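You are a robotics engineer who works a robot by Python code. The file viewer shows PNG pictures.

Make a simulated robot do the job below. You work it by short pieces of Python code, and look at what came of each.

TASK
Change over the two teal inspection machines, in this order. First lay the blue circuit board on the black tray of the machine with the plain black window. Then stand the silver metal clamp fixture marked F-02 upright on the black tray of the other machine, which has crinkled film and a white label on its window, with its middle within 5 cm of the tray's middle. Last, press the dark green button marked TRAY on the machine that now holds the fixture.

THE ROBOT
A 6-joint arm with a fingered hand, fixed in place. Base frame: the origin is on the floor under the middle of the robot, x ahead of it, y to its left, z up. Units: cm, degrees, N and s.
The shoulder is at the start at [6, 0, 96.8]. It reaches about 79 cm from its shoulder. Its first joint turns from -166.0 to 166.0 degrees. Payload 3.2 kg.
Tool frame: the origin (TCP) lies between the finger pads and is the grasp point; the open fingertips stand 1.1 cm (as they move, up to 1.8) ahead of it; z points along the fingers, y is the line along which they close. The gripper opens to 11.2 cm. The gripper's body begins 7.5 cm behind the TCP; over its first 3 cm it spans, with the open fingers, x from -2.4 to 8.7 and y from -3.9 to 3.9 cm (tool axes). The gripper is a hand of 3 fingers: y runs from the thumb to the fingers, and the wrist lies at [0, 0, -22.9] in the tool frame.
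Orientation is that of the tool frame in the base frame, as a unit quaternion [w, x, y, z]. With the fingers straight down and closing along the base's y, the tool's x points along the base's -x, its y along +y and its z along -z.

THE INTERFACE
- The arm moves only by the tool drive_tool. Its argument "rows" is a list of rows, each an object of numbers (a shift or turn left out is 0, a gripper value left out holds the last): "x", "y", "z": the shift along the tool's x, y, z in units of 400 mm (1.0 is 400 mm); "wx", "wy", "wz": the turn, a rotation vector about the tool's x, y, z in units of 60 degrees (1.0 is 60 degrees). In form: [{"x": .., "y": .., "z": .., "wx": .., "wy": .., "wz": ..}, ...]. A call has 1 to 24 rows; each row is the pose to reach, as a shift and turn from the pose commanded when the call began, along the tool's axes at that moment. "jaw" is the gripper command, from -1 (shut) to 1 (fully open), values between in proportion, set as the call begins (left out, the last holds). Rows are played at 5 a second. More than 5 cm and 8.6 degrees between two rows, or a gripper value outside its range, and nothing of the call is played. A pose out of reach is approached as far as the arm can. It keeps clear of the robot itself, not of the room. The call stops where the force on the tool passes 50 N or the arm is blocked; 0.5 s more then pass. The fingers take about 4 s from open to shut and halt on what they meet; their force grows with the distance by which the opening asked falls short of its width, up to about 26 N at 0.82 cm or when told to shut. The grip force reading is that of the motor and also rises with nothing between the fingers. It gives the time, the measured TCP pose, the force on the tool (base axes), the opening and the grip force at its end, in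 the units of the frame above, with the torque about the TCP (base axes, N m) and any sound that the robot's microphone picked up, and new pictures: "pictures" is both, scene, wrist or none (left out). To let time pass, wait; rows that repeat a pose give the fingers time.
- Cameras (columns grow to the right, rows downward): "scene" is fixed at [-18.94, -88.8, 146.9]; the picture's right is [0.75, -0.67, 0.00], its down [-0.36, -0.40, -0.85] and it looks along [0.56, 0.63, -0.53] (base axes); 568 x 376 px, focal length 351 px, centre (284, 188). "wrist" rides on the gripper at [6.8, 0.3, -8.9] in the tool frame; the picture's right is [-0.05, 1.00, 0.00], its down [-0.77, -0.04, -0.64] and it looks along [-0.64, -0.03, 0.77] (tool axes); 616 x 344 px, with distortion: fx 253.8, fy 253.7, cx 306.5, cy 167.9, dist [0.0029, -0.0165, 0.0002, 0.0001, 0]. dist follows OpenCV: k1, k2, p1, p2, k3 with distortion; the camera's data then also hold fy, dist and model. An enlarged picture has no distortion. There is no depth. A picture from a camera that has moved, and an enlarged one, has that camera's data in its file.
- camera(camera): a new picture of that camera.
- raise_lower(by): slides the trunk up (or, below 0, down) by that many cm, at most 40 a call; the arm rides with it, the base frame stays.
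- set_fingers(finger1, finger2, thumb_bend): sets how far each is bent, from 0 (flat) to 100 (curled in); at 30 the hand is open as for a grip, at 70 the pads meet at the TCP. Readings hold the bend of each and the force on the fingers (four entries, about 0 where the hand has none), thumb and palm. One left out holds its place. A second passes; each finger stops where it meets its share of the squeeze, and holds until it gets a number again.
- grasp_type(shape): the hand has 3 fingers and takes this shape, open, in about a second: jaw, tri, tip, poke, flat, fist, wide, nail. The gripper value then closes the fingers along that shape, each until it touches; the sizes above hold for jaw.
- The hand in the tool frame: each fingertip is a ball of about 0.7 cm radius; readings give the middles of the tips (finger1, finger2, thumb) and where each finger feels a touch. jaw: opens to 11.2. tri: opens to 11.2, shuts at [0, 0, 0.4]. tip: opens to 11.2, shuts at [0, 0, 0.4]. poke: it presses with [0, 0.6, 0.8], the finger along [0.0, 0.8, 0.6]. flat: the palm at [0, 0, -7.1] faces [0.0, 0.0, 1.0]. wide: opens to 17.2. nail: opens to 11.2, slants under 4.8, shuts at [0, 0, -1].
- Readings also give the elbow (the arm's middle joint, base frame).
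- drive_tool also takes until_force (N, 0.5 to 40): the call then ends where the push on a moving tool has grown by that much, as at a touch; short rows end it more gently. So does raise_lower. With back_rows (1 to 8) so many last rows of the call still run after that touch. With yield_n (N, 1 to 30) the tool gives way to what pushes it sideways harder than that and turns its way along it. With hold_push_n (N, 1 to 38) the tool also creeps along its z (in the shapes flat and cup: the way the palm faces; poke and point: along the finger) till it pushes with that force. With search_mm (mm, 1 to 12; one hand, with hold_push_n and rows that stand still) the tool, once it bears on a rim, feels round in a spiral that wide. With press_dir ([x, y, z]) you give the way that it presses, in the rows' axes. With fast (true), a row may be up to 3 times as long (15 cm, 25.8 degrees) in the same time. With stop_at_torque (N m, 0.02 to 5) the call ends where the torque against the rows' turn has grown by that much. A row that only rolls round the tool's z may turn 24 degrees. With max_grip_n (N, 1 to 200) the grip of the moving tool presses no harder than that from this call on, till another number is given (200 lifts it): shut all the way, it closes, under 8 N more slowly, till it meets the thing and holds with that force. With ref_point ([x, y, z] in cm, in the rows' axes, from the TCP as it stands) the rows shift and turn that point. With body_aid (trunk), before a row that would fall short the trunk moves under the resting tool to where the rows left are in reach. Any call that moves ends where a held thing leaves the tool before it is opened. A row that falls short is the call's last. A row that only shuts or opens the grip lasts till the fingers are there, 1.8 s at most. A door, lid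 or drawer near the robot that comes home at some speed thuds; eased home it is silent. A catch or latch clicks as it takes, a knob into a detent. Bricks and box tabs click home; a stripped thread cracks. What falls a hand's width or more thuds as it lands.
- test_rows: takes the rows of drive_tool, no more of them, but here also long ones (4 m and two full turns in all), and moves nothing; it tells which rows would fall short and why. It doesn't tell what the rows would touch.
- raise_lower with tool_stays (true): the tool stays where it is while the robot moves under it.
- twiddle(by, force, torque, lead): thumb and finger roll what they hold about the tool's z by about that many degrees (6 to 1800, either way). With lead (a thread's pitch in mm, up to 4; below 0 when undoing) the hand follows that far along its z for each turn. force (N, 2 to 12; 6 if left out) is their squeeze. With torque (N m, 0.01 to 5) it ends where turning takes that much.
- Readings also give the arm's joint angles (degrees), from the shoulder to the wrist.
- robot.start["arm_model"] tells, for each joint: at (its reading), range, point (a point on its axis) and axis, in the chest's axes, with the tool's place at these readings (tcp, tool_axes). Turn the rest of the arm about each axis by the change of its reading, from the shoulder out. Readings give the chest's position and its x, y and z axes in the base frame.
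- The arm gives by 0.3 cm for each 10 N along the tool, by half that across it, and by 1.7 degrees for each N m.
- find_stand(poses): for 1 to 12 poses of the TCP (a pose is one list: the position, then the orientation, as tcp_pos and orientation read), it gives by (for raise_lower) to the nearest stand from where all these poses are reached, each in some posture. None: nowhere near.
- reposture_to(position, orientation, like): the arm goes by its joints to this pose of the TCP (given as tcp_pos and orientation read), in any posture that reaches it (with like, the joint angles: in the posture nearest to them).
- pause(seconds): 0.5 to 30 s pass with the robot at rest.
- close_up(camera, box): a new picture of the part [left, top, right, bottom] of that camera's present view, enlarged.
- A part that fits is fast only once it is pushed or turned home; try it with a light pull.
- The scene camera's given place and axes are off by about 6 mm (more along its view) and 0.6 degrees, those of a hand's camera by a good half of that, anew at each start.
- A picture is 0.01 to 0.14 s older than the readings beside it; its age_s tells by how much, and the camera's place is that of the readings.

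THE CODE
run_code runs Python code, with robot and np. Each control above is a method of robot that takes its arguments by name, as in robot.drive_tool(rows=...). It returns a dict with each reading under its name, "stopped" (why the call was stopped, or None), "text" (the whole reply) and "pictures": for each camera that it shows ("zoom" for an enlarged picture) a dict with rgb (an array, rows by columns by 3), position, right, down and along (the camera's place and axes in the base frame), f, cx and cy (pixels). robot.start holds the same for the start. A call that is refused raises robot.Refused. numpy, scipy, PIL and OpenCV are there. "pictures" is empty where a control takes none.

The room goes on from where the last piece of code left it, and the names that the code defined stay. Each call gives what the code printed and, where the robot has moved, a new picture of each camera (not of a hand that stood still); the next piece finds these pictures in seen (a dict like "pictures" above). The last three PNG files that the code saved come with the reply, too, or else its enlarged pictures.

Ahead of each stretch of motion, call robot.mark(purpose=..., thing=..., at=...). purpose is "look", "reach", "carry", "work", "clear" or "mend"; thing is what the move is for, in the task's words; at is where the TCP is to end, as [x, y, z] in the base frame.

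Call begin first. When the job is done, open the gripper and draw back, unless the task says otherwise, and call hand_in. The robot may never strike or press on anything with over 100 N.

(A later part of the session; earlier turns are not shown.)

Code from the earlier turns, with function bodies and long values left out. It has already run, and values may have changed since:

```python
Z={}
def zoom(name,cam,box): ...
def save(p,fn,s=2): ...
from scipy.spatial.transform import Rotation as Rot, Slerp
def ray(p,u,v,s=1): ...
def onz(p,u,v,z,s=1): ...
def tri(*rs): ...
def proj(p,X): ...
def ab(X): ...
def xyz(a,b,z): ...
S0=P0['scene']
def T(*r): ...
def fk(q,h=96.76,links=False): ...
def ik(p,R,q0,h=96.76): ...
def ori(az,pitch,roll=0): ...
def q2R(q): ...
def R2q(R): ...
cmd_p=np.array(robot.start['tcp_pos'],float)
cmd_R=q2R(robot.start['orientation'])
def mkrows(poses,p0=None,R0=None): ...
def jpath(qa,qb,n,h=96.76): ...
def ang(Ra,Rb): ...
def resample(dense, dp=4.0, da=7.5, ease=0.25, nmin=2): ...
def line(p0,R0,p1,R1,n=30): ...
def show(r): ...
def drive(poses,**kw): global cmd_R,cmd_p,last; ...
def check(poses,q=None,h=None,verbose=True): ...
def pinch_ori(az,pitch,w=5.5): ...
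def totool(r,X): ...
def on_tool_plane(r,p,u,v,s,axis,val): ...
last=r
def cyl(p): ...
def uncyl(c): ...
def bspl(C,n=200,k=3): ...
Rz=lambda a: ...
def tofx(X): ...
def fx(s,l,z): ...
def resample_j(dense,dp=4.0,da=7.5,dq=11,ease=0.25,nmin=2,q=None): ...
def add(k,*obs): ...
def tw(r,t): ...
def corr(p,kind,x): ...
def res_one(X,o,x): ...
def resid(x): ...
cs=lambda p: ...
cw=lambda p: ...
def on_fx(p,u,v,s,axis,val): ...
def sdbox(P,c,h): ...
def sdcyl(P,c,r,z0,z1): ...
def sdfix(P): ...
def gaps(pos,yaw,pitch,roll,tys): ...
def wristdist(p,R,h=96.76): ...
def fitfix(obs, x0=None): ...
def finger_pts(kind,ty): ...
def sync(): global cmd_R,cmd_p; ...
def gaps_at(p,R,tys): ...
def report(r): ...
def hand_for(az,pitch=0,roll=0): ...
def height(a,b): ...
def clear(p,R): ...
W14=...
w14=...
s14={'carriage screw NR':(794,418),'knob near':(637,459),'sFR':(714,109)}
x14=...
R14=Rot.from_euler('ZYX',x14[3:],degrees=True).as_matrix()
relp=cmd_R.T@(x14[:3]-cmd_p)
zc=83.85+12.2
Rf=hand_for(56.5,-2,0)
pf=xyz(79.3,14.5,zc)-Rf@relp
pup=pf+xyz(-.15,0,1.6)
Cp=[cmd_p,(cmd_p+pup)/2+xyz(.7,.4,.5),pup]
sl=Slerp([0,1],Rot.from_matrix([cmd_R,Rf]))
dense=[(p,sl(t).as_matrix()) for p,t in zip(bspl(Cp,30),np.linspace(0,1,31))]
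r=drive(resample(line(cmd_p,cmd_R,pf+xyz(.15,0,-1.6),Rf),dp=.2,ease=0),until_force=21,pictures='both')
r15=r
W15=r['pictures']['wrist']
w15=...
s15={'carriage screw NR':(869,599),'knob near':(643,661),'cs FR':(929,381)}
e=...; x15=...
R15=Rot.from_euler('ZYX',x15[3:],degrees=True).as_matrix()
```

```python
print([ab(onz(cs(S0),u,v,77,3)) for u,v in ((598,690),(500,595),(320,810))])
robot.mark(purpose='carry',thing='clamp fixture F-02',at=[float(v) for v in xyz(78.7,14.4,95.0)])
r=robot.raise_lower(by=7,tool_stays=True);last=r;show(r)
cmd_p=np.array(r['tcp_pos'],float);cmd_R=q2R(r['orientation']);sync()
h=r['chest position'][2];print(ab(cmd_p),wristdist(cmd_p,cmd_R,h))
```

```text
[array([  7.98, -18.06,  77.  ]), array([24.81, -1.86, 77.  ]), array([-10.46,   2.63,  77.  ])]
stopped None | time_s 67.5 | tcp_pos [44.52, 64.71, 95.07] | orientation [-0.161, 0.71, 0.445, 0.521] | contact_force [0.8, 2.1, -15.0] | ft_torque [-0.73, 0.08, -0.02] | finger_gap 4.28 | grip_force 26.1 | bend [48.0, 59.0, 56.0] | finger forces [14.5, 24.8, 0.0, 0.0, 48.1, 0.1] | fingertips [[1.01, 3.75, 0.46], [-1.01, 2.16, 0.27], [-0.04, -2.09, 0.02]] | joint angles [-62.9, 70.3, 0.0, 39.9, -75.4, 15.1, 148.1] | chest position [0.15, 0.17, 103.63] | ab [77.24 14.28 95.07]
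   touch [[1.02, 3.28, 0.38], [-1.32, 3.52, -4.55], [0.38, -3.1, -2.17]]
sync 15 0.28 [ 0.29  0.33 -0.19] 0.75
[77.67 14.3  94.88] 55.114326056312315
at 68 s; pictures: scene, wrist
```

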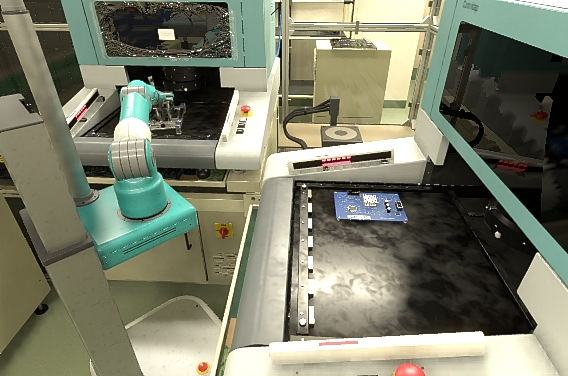

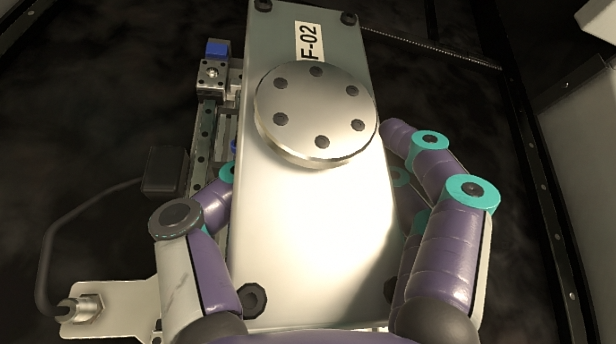

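```python
Rn=Rot.from_rotvec(np.radians(-0.7)*(Rz(57)@[0,1,0])).as_matrix()@cmd_R
pm=cmd_p+xyz(0.95,0.15,0.35);pe=cmd_p+xyz(1.0,0.15,0.12)
print(wristdist(pm,Rn,h),wristdist(pe,Rn,h))
sl=Slerp([0,1],Rot.from_matrix([cmd_R,Rn]))
dense=[(p,sl(t).as_matrix()) for p,t in zip(bspl([cmd_p,cmd_p+xyz(.2,0,.45),pm,pe],30),np.linspace(0,1,31))]
path=resample_j(dense,dp=.3,dq=4,ease=.3);check(path[-1:])
r=drive(path,pictures='both');r16=r;W16=r['pictures']['wrist']
Rm=q2R(r['orientation'])@q2R(r15['orientation']).T
c16=np.array(r['tcp_pos'])+Rm@(x15[:3]-r15['tcp_pos']);R16=Rm@R15
print(ab(c16),Rot.from_matrix(R16).as_euler('ZYX',degrees=True))
for s_ in (-14.6,14.6):
    for l_ in (-7.2,7.2): print(s_,l_,ab(c16+R16@[s_,l_,86.2-98.46]))
save(zoom('sA5','scene',[120,80,215,143]),'b.png',2.5)
```

```text
55.95730160540204 56.003900785507035
[78.67 14.45 95.  ] [-63.  80.   0.  20. -50.  20. 119.] 0.0
stopped None | time_s 69.6 | tcp_pos [45.2, 65.55, 95.1] | orientation [-0.162, 0.709, 0.443, 0.524] | contact_force [-0.1, 0.0, -19.6] | ft_torque [-0.84, 0.16, -0.01] | finger_gap 4.28 | grip_force 26.2 | bend [48.0, 59.0, 56.0] | finger forces [14.1, 29.3, 0.0, 0.1, 53.8, 0.1] | fingertips [[1.01, 3.75, 0.46], [-1.01, 2.16, 0.27], [-0.04, -2.09, 0.02]] | joint angles [-62.9, 75.4, 0.0, 29.4, -59.3, 18.0, 129.9] | chest position [0.18, 0.2, 103.61] | ab [78.31 14.39 95.1 ]
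   touch [[1.04, 3.29, 0.45], [-0.75, 3.15, -0.8], [0.41, -3.09, -2.13]]
   joints allow a turn about the tool's z of [50.0, -300.0]
err [-0.21 -0.3   0.1 ] 1.01
[79.61 14.68 96.2 ] [56.86 -0.07  0.38]
-14.6 -7.2 [66.8   4.72 83.87]
-14.6 7.2 [63.84 18.81 83.97]
14.6 -7.2 [95.38 10.72 83.91]
14.6 7.2 [92.42 24.81 84.  ]
sA5 (376, 568, 3) {'position': array([-18.94, -88.8 , 146.9 ]), 'right': array([ 0.75, -0.67,  0.  ]), 'down': array([-0.36, -0.4 , -0.85]), 'along': array([ 0.56,  0.63, -0.53]), 'f': 2097.1, 'cx': 979.3, 'cy': 644.6, 'age_s': 0.018}
at 70 s; pictures: scene, wrist, b.png
```

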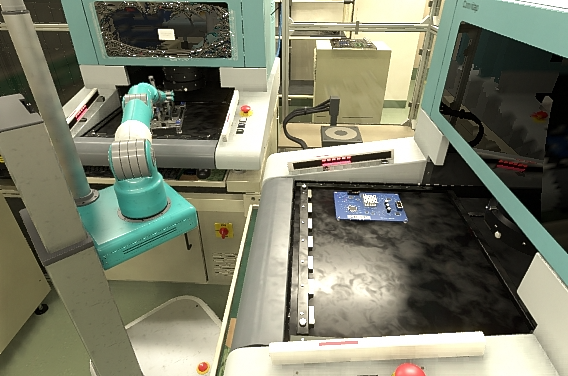

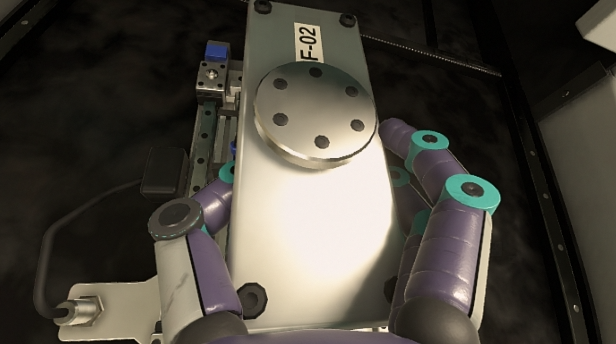

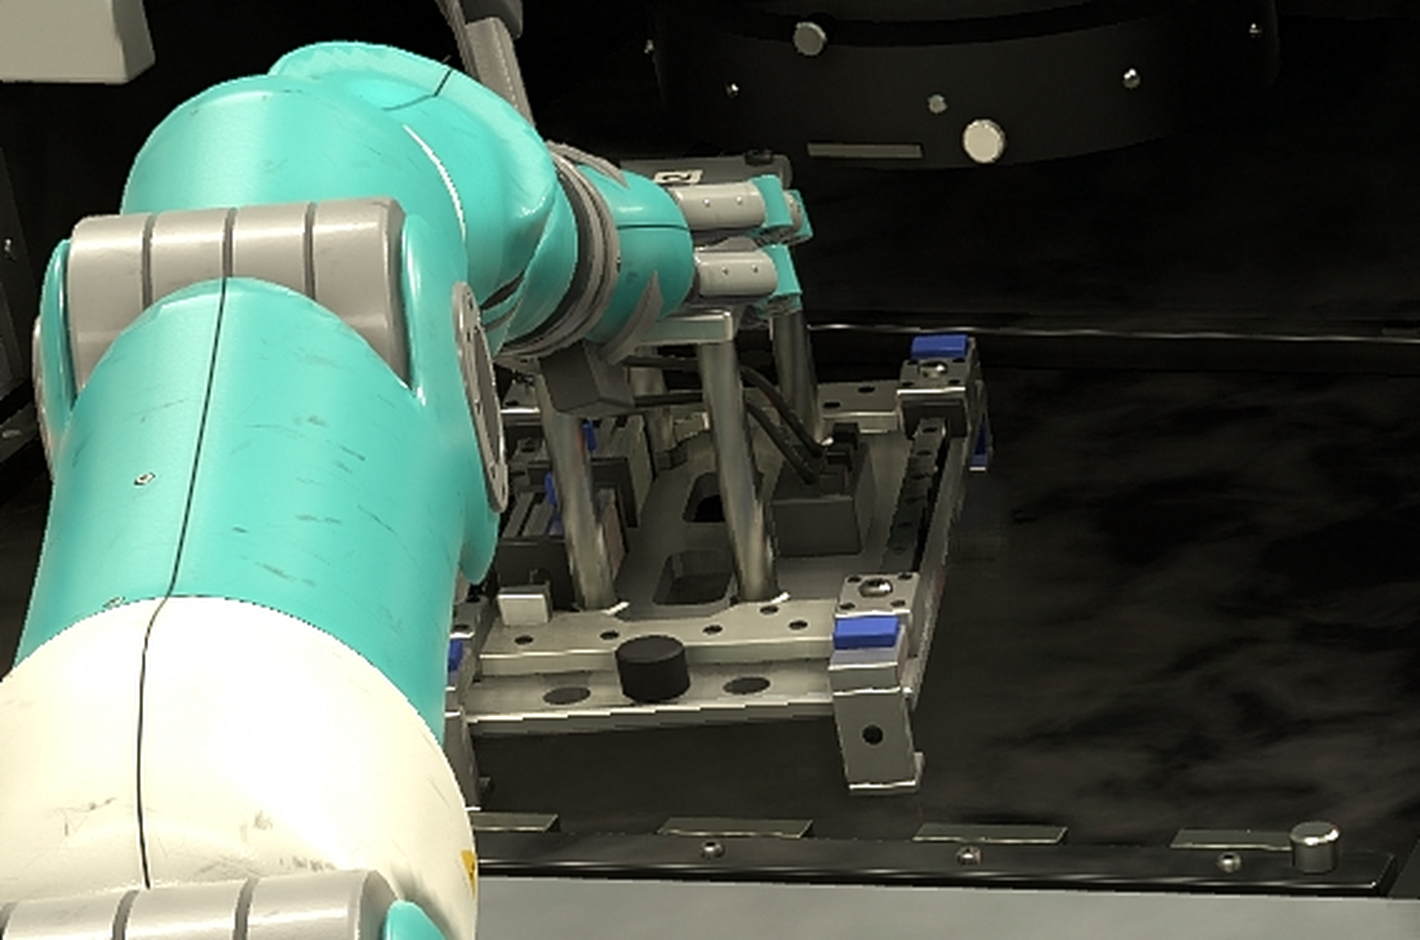

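```python
robot.mark(purpose='clear',thing='clamp fixture F-02',at=[float(v) for v in cmd_p])
r=drive([(cmd_p,cmd_R)],jaw=0.65,pictures='both');r17=r;W17=r['pictures']['wrist']
save(W17,'a.png',2.5)
save(zoom('sA6','scene',[120,80,215,143]),'b.png',2.5)
bc=[tri(ray(cw(Z['wt']),*w,2.5),ray(cs(Z['sb']),*s,2)) for w,s in (((515,216),(797,440)),((447,273),(865,442)),((529,340),(872,408)),((598,280),(806,406)),((523,280),(834,422)))]
for X,e in bc: print(ab(X),e)
for w,s in (((670,276),(685,321)),((908,485),(714,218))): print('bar',ab(tri(ray(cw(Z['wt']),*w,2.5),ray(cs(Z['sb']),*s,2))[0]))
```

```text
stopped None | time_s 71.9 | tcp_pos [45.03, 65.53, 95.34] | orientation [-0.162, 0.708, 0.443, 0.526] | contact_force [-0.6, 0.1, 1.3] | ft_torque [-0.04, 0.06, -0.03] | finger_gap 9.27 | grip_force 0.0 | bend [37.0, 37.0, 37.0] | finger forces [0.1, 0.0, 0.0, 0.1, 0.8, 0.0] | fingertips [[1.0, 5.23, 0.49], [-0.99, 5.25, 0.39], [0.06, -5.45, 0.28]] | joint angles [-62.9, 75.6, 0.0, 29.2, -59.6, 17.9, 130.2] | chest position [-0.06, -0.04, 103.63] | ab [78.18 14.5  95.34]
   mean force [-0.12, 0.02, -4.97]
   touch [None, None, [-0.68, -2.69, -6.44]]
   joints allow a turn about the tool's z of [40.0, -310.0]
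err [-0.38 -0.32  0.34] 0.84
sA6 (376, 568, 3) {'position': array([-18.94, -88.8 , 146.9 ]), 'right': array([ 0.75, -0.67,  0.  ]), 'down': array([-0.36, -0.4 , -0.85]), 'along': array([ 0.56,  0.63, -0.53]), 'f': 2097.1, 'cx': 979.3, 'cy': 644.6, 'age_s': 0.023}
[ 58.75 -22.01  88.52] [0.01, 0.01]
[ 58.95 -24.33  88.38] [0.05, 0.05]
[ 61.25 -24.29  88.76] [0.03, 0.03]
[ 61.04 -21.96  88.85] [0.02, 0.02]
[ 59.99 -23.12  88.7 ] [0.01, 0.01]
bar [ 59.2  -18.31  92.66]
bar [ 65.43 -18.27  94.1 ]
at 72 s; pictures: scene, wrist, a.png, b.png
```

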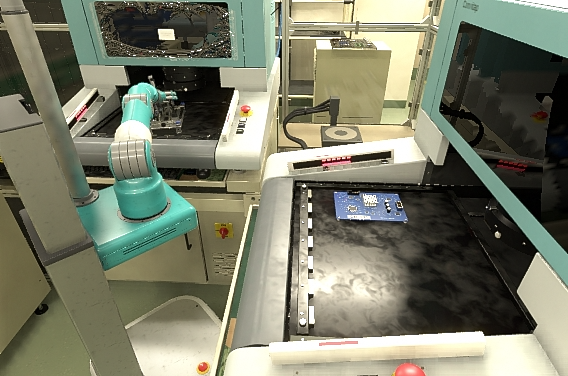

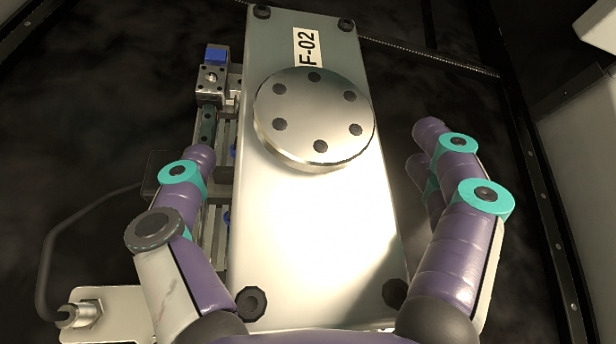

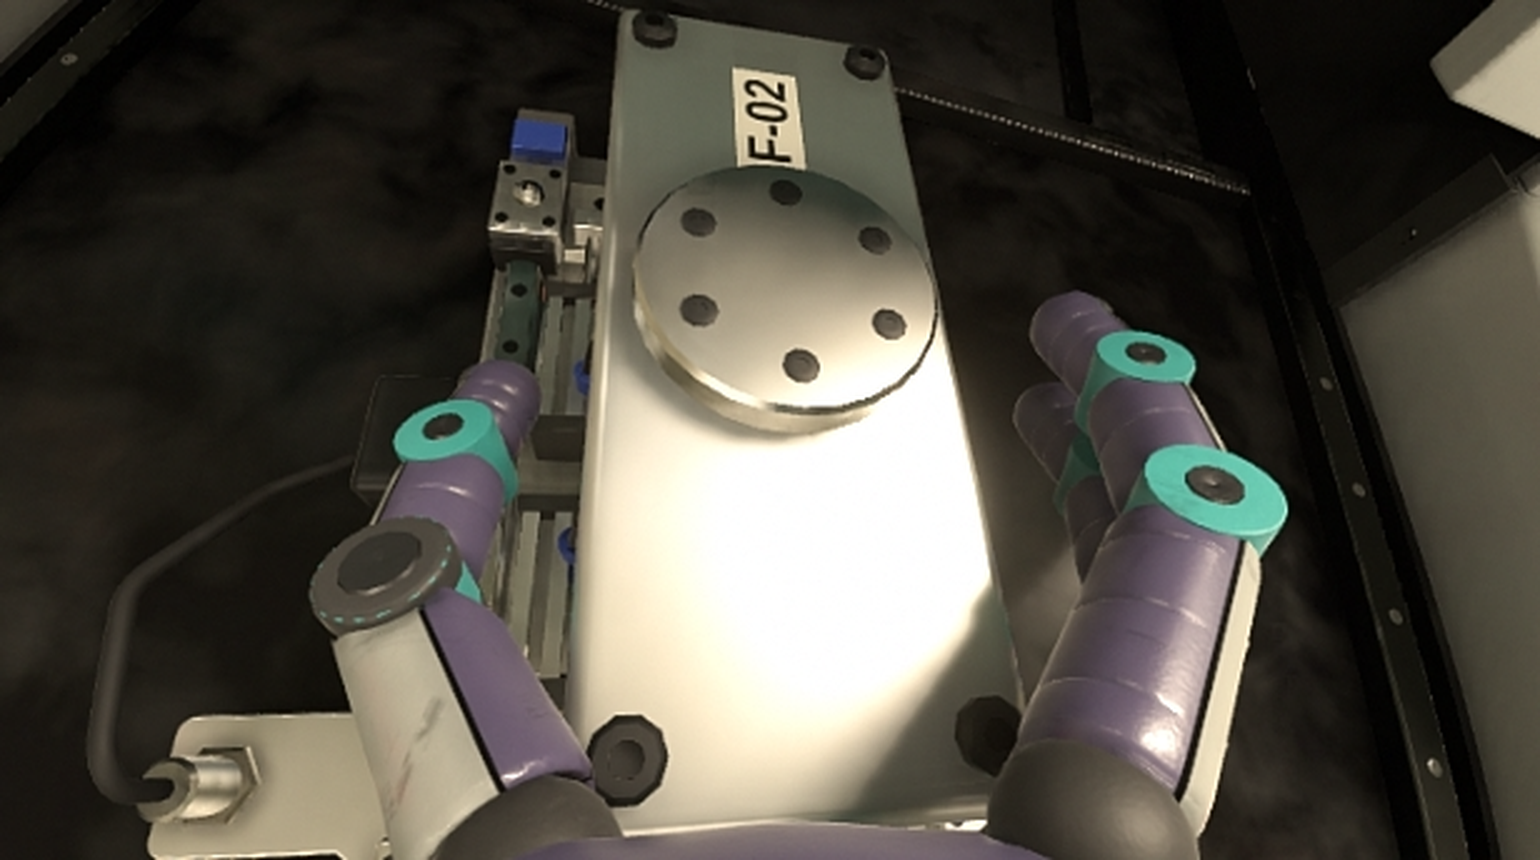

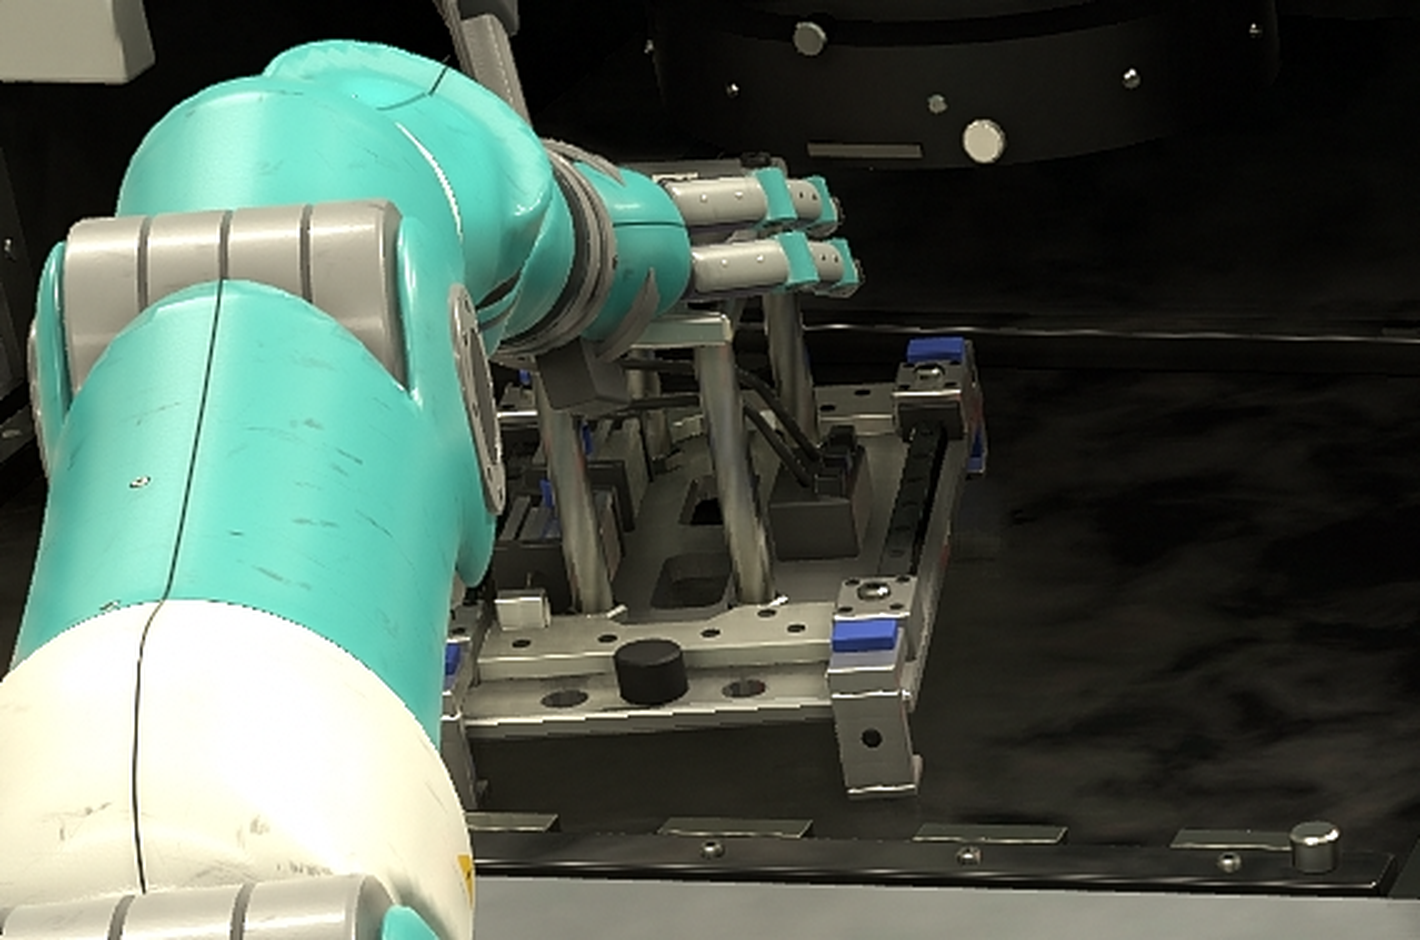

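```python
w17={'sFL':(654,26),'sFR':(865,59),'d1':(801,365),'d2':(699,310),'d3':(698,222),'d4':(785,193),'d5':(875,240),'d6':(889,324),'cs FL':(529,193),'top screw NL':(627,759)}
s17={'carriage screw NR':(873,590),'knob near':(649,652),'cs FR':(930,373)}
x17,e=fitfix([(k,cw(W17),*uv,2.5) for k,uv in w17.items()]+[(k,cs(Z['sA6']),*uv,2.5) for k,uv in s17.items()],[45,63,96,55,0,0]);print(ab(x17[:3]),x17[3:],e,'off',np.linalg.norm(ab(x17[:3])[:2]-[82.1,15.35]))
sync()
fc=np.array([x17[0],x17[1],0]);faz=x17[3]
btn=xyz(60.0,-23.13,88.66);bn=xyz(-.174,0,.985)
zt=xyz(.34,.25,-.907);zt/=np.linalg.norm(zt);xt=xyz(1,0,0);xt=xt-zt*(xt@zt);xt/=np.linalg.norm(xt);Rb=np.c_[xt,np.cross(zt,xt),zt]
pb0=btn+bn*.7-Rb@[0,.05,.4];ppre=pb0+bn*8.5
print(ab(ppre),wristdist(ppre,Rb,h))
a0=ab(cmd_p)
Cp=[[*a0,0],[a0[0]-3.5,a0[1]-.7,a0[2]+3.5,.08],[68,11,103,.3],[62,-2,104,.6],[59,-18,103,.92],[*ab(ppre),1]]
sl=Slerp([0,1],Rot.from_matrix([cmd_R,Rb]))
dense=[(xyz(*c[:3]),sl(min(1,max(0,c[3]))).as_matrix()) for c in bspl(Cp,90)]
path=resample_j(dense,dp=3.8,da=6,dq=11,ease=.25);print(len(path))
q=np.array(last['joint angles']);SOFT=0
for p,R in path:
    q,e=ik(p,R,q,h);g,o=gaps_at(p+[0,0,98.4-x17[2]],R,{'th':5.4,'f1':5.2,'f2':5.2});k=min(g,key=lambda k:g[k][0])
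    print(ab(p),q.round(0),round(e,2),k,round(g[k][0],2),'thumb',ab(p+R@[0,-5.45,.3]))
print(robot.test_rows(rows=mkrows(path))['text'])
```

```text
[79.21 14.72 96.17] [57.24  0.25  0.29] 0.019524191052504847 off 2.9590074208903396
sync 15 0.21 [ 0.05 -0.06 -0.04] 0.03
[ 58.26 -23.18  98.1 ] 54.620683755574156
25
[78.62 14.36 95.  ] [-63.  79.   0.  22. -52.  19. 122.] 0.0 th prox -0.31 thumb [77.97 19.61 93.64]
[78.51 14.34 95.12] [-63.  78.   0.  25. -54.  18. 125.] 0.0 th prox -0.21 thumb [77.85 19.58 93.76]
[78.31 14.3  95.31] [-63.  76.   0.  28. -57.  18. 128.] 0.0 th prox -0.05 thumb [77.65 19.55 93.96]
[77.84 14.19 95.76] [-63.  73.   0.  33. -62.  16. 135.] 0.0 th prox 0.33 thumb [77.18 19.45 94.44]
[76.91 13.96 96.61] [-63.  68.   0.  41. -67.  15. 141.] 0.0 th prox 1.03 thumb [76.24 19.23 95.36]
[75.33 13.48 97.94] [-63.  62.   0.  50. -68.  15. 144.] 0.0 th tip 0.99 thumb [74.65 18.78 96.79]
[73.2  12.61 99.5 ] [-62.  55.   0.  59. -61.  14. 139.] 0.0 th tip 1.57 thumb [72.51 17.94 98.52]
[ 71.51  11.68 100.58] [-61.  50.   0.  64. -51.  14. 130.] 0.0 th tip 2.38 thumb [70.82 17.03 99.75]
[ 70.1   10.68 101.38] [-60.  46.   0.  68. -40.  15. 120.] 0.0 th tip 3.49 thumb [ 69.41  16.05 100.68]
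[ 68.77   9.48 102.04] [-59.  42.   0.  72. -30.  16. 110.] 0.0 th tip 4.86 thumb [ 68.1   14.87 101.47]
[ 67.49   8.   102.59] [-57.  39.   0.  74. -19.  18.  99.] 0.0 th tip 6.3 thumb [ 66.84  13.41 102.16]
[ 66.26   6.18 103.03] [-55.  37.   0.  77. -10.  21.  89.] 0.0 th tip 7.78 thumb [ 65.63  11.59 102.74]
[ 65.05   3.91 103.34] [-52.  34.   0.  78.  -2.  25.  79.] 0.0 th prox 9 thumb [ 64.46   9.34 103.21]
[ 63.89   1.18 103.53] [-48.  33.   0.  79.   4.  30.  70.] 0.0 th prox 9 thumb [ 63.34   6.61 103.57]
[ 62.82  -1.93 103.59] [-44.  32.   0.  78.   8.  37.  63.] 0.0 th prox 9 thumb [ 62.34   3.51 103.81]
[ 61.89  -5.14 103.56] [-39.  32.   0.  76.   9.  44.  56.] 0.0 th prox 9 thumb [ 61.48   0.29 103.95]
[ 61.09  -8.33 103.41] [-35.  34.   0.  73.   9.  52.  52.] 0.0 th prox 9 thumb [ 60.76  -2.91 103.96]
[ 60.37 -11.52 103.07] [-31.  36.   0.  68.   7.  60.  47.] 0.0 th prox 9 thumb [ 60.13  -6.11 103.78]
[ 59.72 -14.68 102.46] [-26.  39.   0.  63.   5.  68.  44.] 0.0 th prox 9 thumb [ 59.57  -9.29 103.31]
[ 59.2  -17.45 101.6 ] [-23.  43.   0.  57.   3.  75.  41.] 0.0 th prox 9 thumb [ 59.13 -12.08 102.56]
[ 58.81 -19.66 100.6 ] [-21.  47.   0.  51.   1.  80.  38.] 0.0 th prox 9 thumb [ 58.81 -14.3  101.66]
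[ 58.55 -21.27  99.63] [-19.  50.   0.  47.  -1.  84.  36.] 0.0 th prox 9 thumb [ 58.6  -15.93 100.74]
[ 58.38 -22.36  98.82] [-18.  53.   0.  44.  -2.  87.  35.] 0.0 th prox 9 thumb [ 58.46 -17.02  99.97]
[ 58.29 -22.98  98.28] [-17.  54.   0.  42.  -3.  88.  35.] 0.0 th prox 9 thumb [ 58.39 -17.65  99.45]
[ 58.26 -23.18  98.1 ] [-17.  55.   0.  41.  -3.  89.  34.] 0.0 th prox 9 thumb [ 58.37 -17.85  99.27]
Traceback (most recent call last):
  File "code48", line 20, in <module>
    print(robot.test_rows(rows=mkrows(path))['text'])
          ~~~~~~~~~~~~~~~^^^^^^^^^^^^^^^^^^^
Refused: the rows must be a list of 1 to 24 entries
at 72 s; pictures: scene, wrist
```

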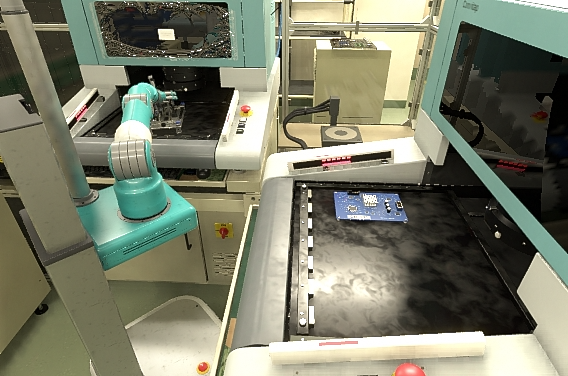

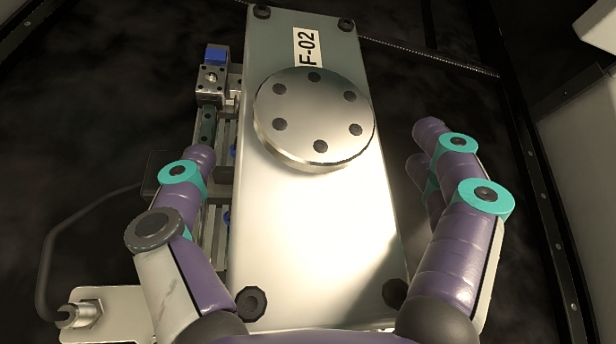

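```python
Cp[1]=[a0[0]-3.0,a0[1]-.6,a0[2]+3.8,.08]
dense=[(xyz(*c[:3]),sl(min(1,max(0,c[3]))).as_matrix()) for c in bspl(Cp,90)]
path=resample_j(dense,dp=4.0,da=6.5,dq=12,ease=.24);print(len(path))
t=robot.test_rows(rows=mkrows(path));print(t['text'])
if 'every row is in reach' in t['text']:
    robot.mark(purpose='reach',thing='dark green TRAY button',at=[float(v) for v in pb0])
    r=drive(path)
    if not r['stopped']:
        r=robot.grasp_type(shape='poke');last=r;show(r);r18=r
        W18=robot.camera(camera='wrist')['pictures']['wrist']
        save(W18,'a.png',2.5)
        save(zoom('sP','scene',[200,85,295,148]),'b.png',2.5)
        save(zoom('sA7','scene',[75,75,245,150]),'c.png',3)
```

```text
22
every row is in reach
fingertips at the last pose, as now bent (base frame): [[61.9, 22.0, 96.6], [60.4, 20.8, 96.0], [53.9, 28.6, 99.3]]
stopped None | time_s 77.4 | tcp_pos [57.63, 24.82, 98.06] | orientation [-0.187, 0.91, 0.353, 0.106] | contact_force [0.1, 0.1, -0.3] | ft_torque [0.0, -0.02, 0.01] | finger_gap 9.28 | grip_force 0.0 | bend [37.0, 37.0, 37.0] | finger forces [0.1, 0.0, 0.1, 0.0, 0.1, 0.0] | fingertips [[1.0, 5.23, 0.49], [-0.99, 5.25, 0.39], [0.06, -5.45, 0.28]] | joint angles [-17.0, 54.7, 0.0, 40.7, -2.9, 88.9, 34.3] | chest position [-0.05, -0.05, 103.63] | ab [ 58.3  -23.2   98.06]
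   joints allow a turn about the tool's z of [130.0, -200.0]
err [ 0.04  0.01 -0.04] 0.2
stopped None | time_s 79.0 | tcp_pos [57.64, 24.81, 98.06] | orientation [-0.187, 0.91, 0.353, 0.106] | contact_force [-0.5, -0.3, -0.2] | ft_torque [0.0, -0.03, -0.02] | finger_gap 0.0 | grip_force 0.1 | bend [74.0, 74.0, 100.0] | finger forces [0.0, 0.1, 0.0, 0.1, 0.0, 0.0] | fingertips [[0.97, 1.1, -1.62], [-0.99, 1.04, -1.63], [-0.04, 2.22, -1.23]] | joint angles [-17.0, 54.7, 0.0, 40.7, -2.9, 88.8, 34.3] | chest position [-0.05, -0.05, 103.63] | ab [ 58.3  -23.21  98.06]
sP (376, 568, 3) {'position': array([-18.94, -88.8 , 146.9 ]), 'right': array([ 0.75, -0.67,  0.  ]), 'down': array([-0.36, -0.4 , -0.85]), 'along': array([ 0.56,  0.63, -0.53]), 'f': 2097.1, 'cx': 501.8, 'cy': 614.7, 'age_s': 0.029}
sA7 (376, 568, 3) {'position': array([-18.94, -88.8 , 146.9 ]), 'right': array([ 0.75, -0.67,  0.  ]), 'down': array([-0.36, -0.4 , -0.85]), 'along': array([ 0.56,  0.63, -0.53]), 'f': 1174.0, 'cx': 698.3, 'cy': 440.3, 'age_s': 0.029}
at 79 s; pictures: scene, wrist, a.png, b.png, c.png
```

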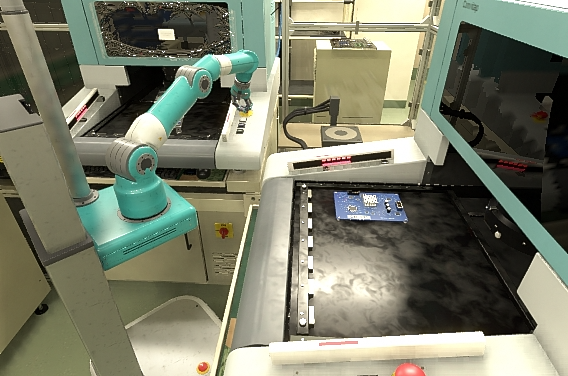

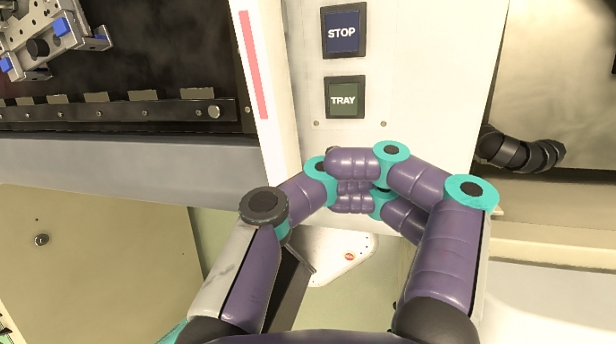

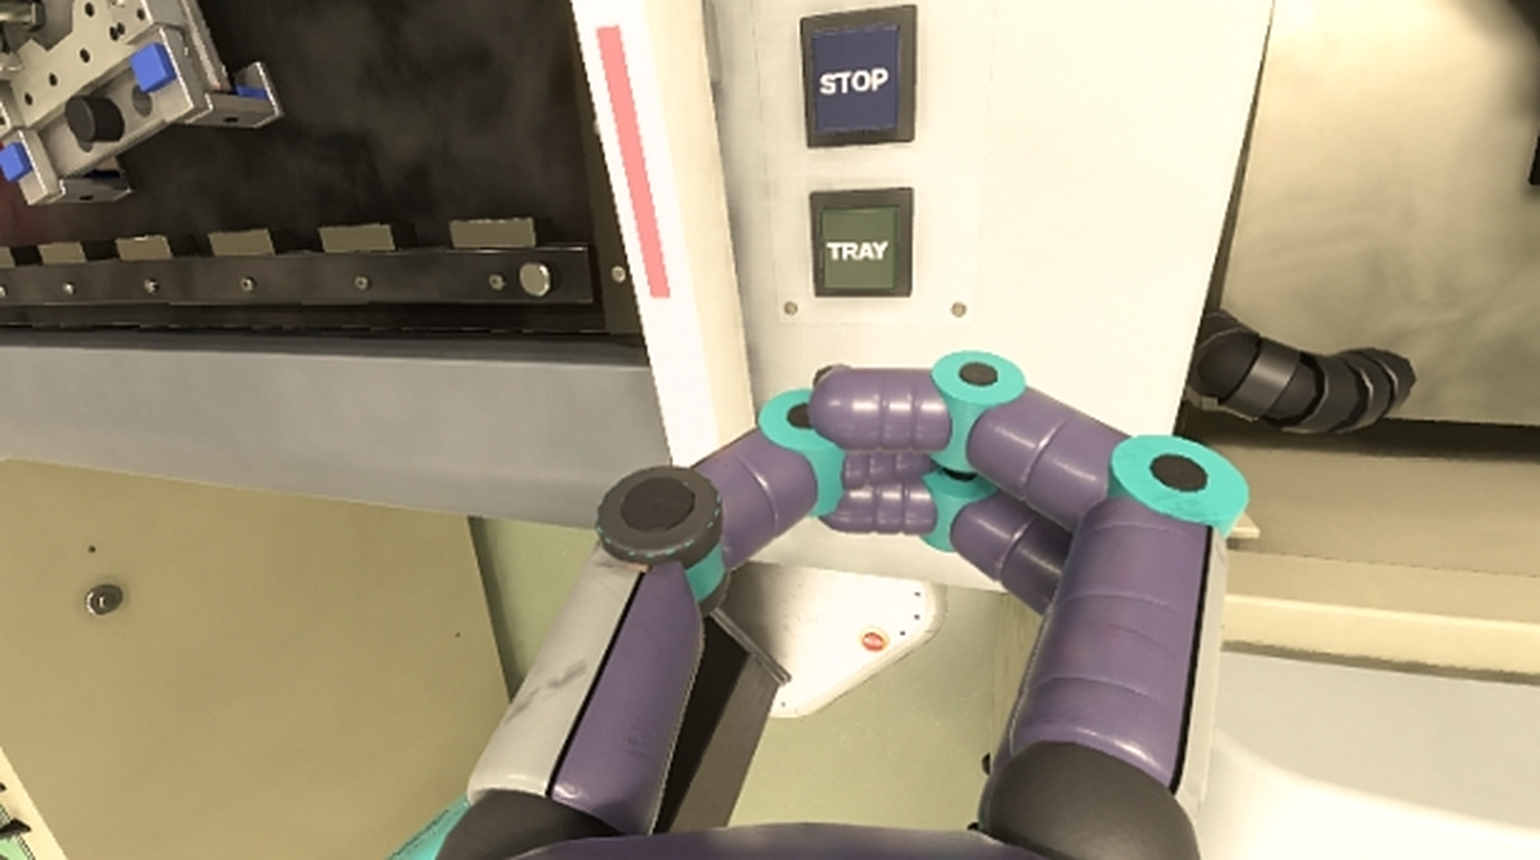

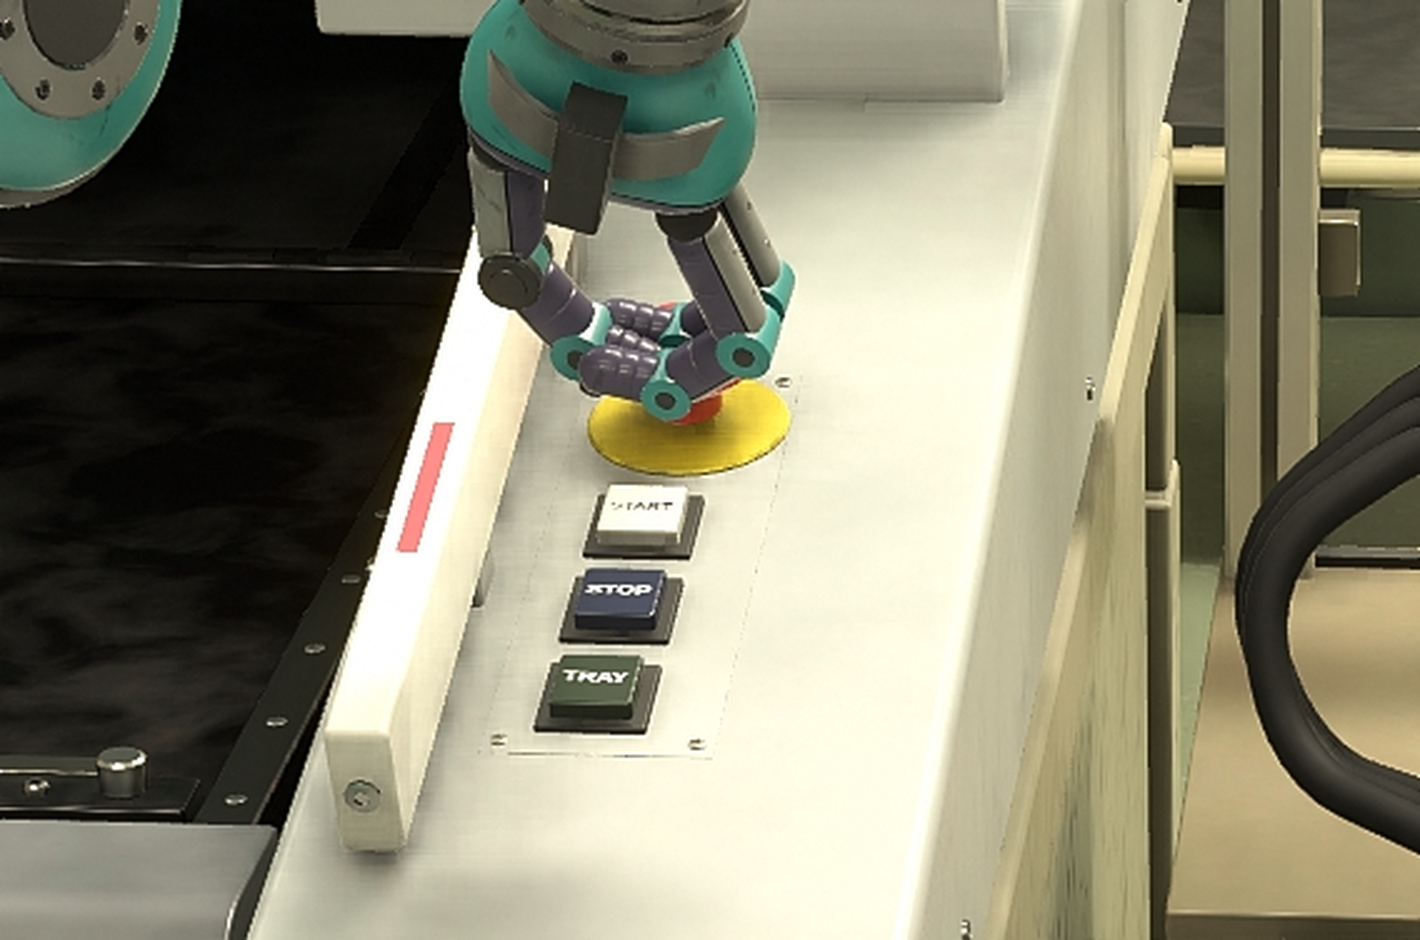

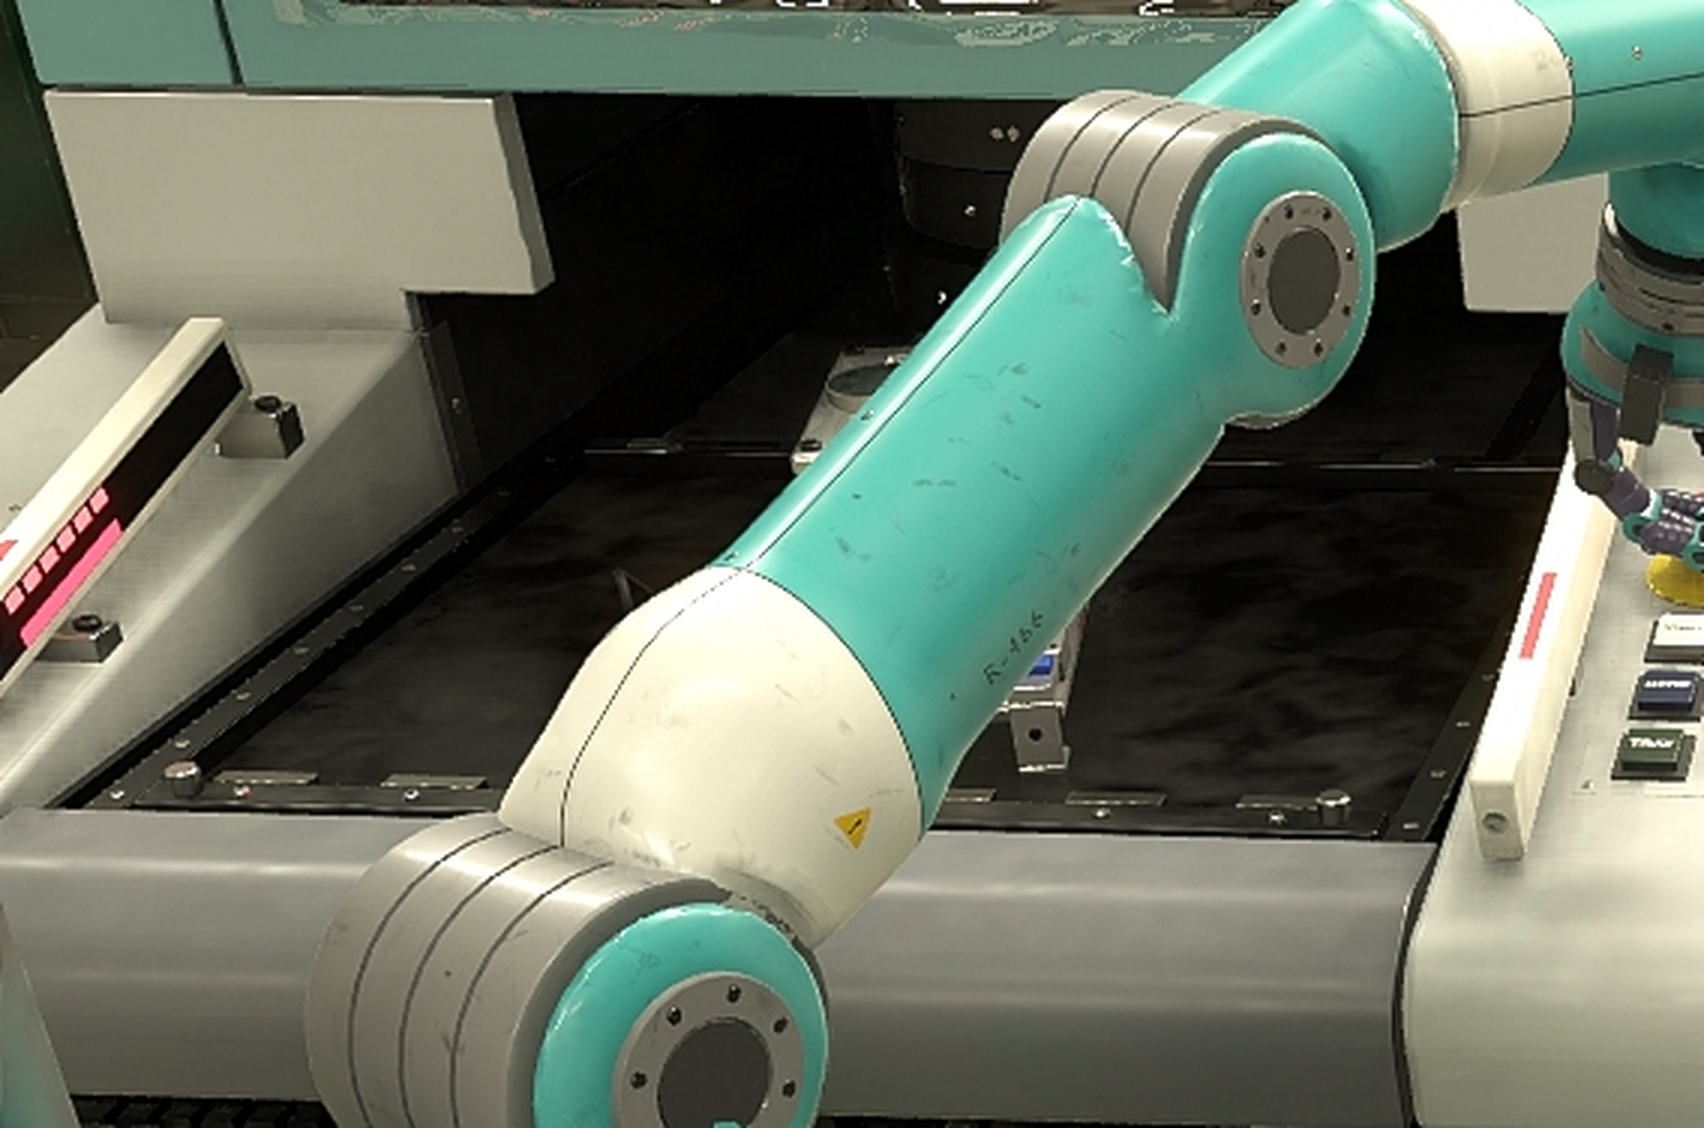

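```python
print(r18['text'])
c=robot.camera(camera='wrist');print(c['text'])
print(robot.test_rows(rows=[{'x':0.0}])['text'])
save(zoom('wP','wrist',[220,60,460,240]),'a.png',2.5)
save(zoom('sP2','scene',[222,92,268,122]),'b.png',2.5)
for k,(u,v,x) in {'th pip':(658,503,.9),'th dip':(802,417,.77),'f1 pip':(1179,471,1.7),'f1 dip':(978,374,1.63),'f1 tip':(850,408,1)}.items(): print(k,on_tool_plane(r18,cw(W18),u,v,2.5,0,x))
X,e=tri(ray(cw(W18),857,250,2.5),ray(cs(Z['sb']),834,422,2),ray(cw(Z['wt']),523,280,2.5));print(ab(X),e)
```

```text
time_s: 79.0
tcp_pos: [57.64, 24.81, 98.06]
orientation: [-0.187, 0.91, 0.353, 0.106]
contact_force: [-0.5, -0.3, -0.2]
ft_torque: [0.0, -0.03, -0.02]
finger_gap: 0.0
grip_force: 0.1
shape: poke
bend: [74.0, 74.0, 100.0]
finger forces: [0.0, 0.1, 0.0, 0.1, 0.0, 0.0]
fingertips: [[0.97, 1.1, -1.62], [-0.99, 1.04, -1.63], [-0.04, 2.22, -1.23]]
joint angles: [-17.0, 54.7, 0.0, 40.7, -2.9, 88.8, 34.3]
elbow: [30.86, 7.51, 117.92]
trunk travel left (down, up): [-51.9, 7.1]
chest position: [-0.05, -0.05, 103.63]
chest axes: [[1.0, 0.0, 0.0], [0.0, 1.0, -0.0001], [0.0, 0.0001, 1.0]]
taken
every row is in reach
fingertips at the last pose, as now bent (base frame): [[58.9, 24.0, 99.6], [57.5, 22.8, 98.9], [59.0, 22.8, 98.6]]
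wP (346, 616, 3) {'position': array([ 62.28,  24.98, 108.36]), 'right': array([ 0.65, -0.71, -0.28]), 'down': array([-0.62, -0.71,  0.33]), 'along': array([-0.43, -0.04, -0.9 ]), 'f': 487.0, 'cx': 243.2, 'cy': 207.8, 'age_s': 0.046}
sP2 (376, 568, 3) {'position': array([-18.94, -88.8 , 146.9 ]), 'right': array([ 0.75, -0.67,  0.  ]), 'down': array([-0.36, -0.4 , -0.85]), 'along': array([ 0.56,  0.63, -0.53]), 'f': 4338.7, 'cx': 765.6, 'cy': 1188.2, 'age_s': 0.029}
th pip [ 0.9  -1.67 -3.52]
th dip [ 0.77  0.36 -1.61]
f1 pip [ 1.7   4.73 -4.04]
f1 dip [ 1.63  2.95 -1.82]
f1 tip [ 1.    1.11 -1.72]
[ 60.1  -23.17  88.63] [0.07, 0.07, 0.05]
at 79 s; pictures: scene, wrist, a.png, b.png
```

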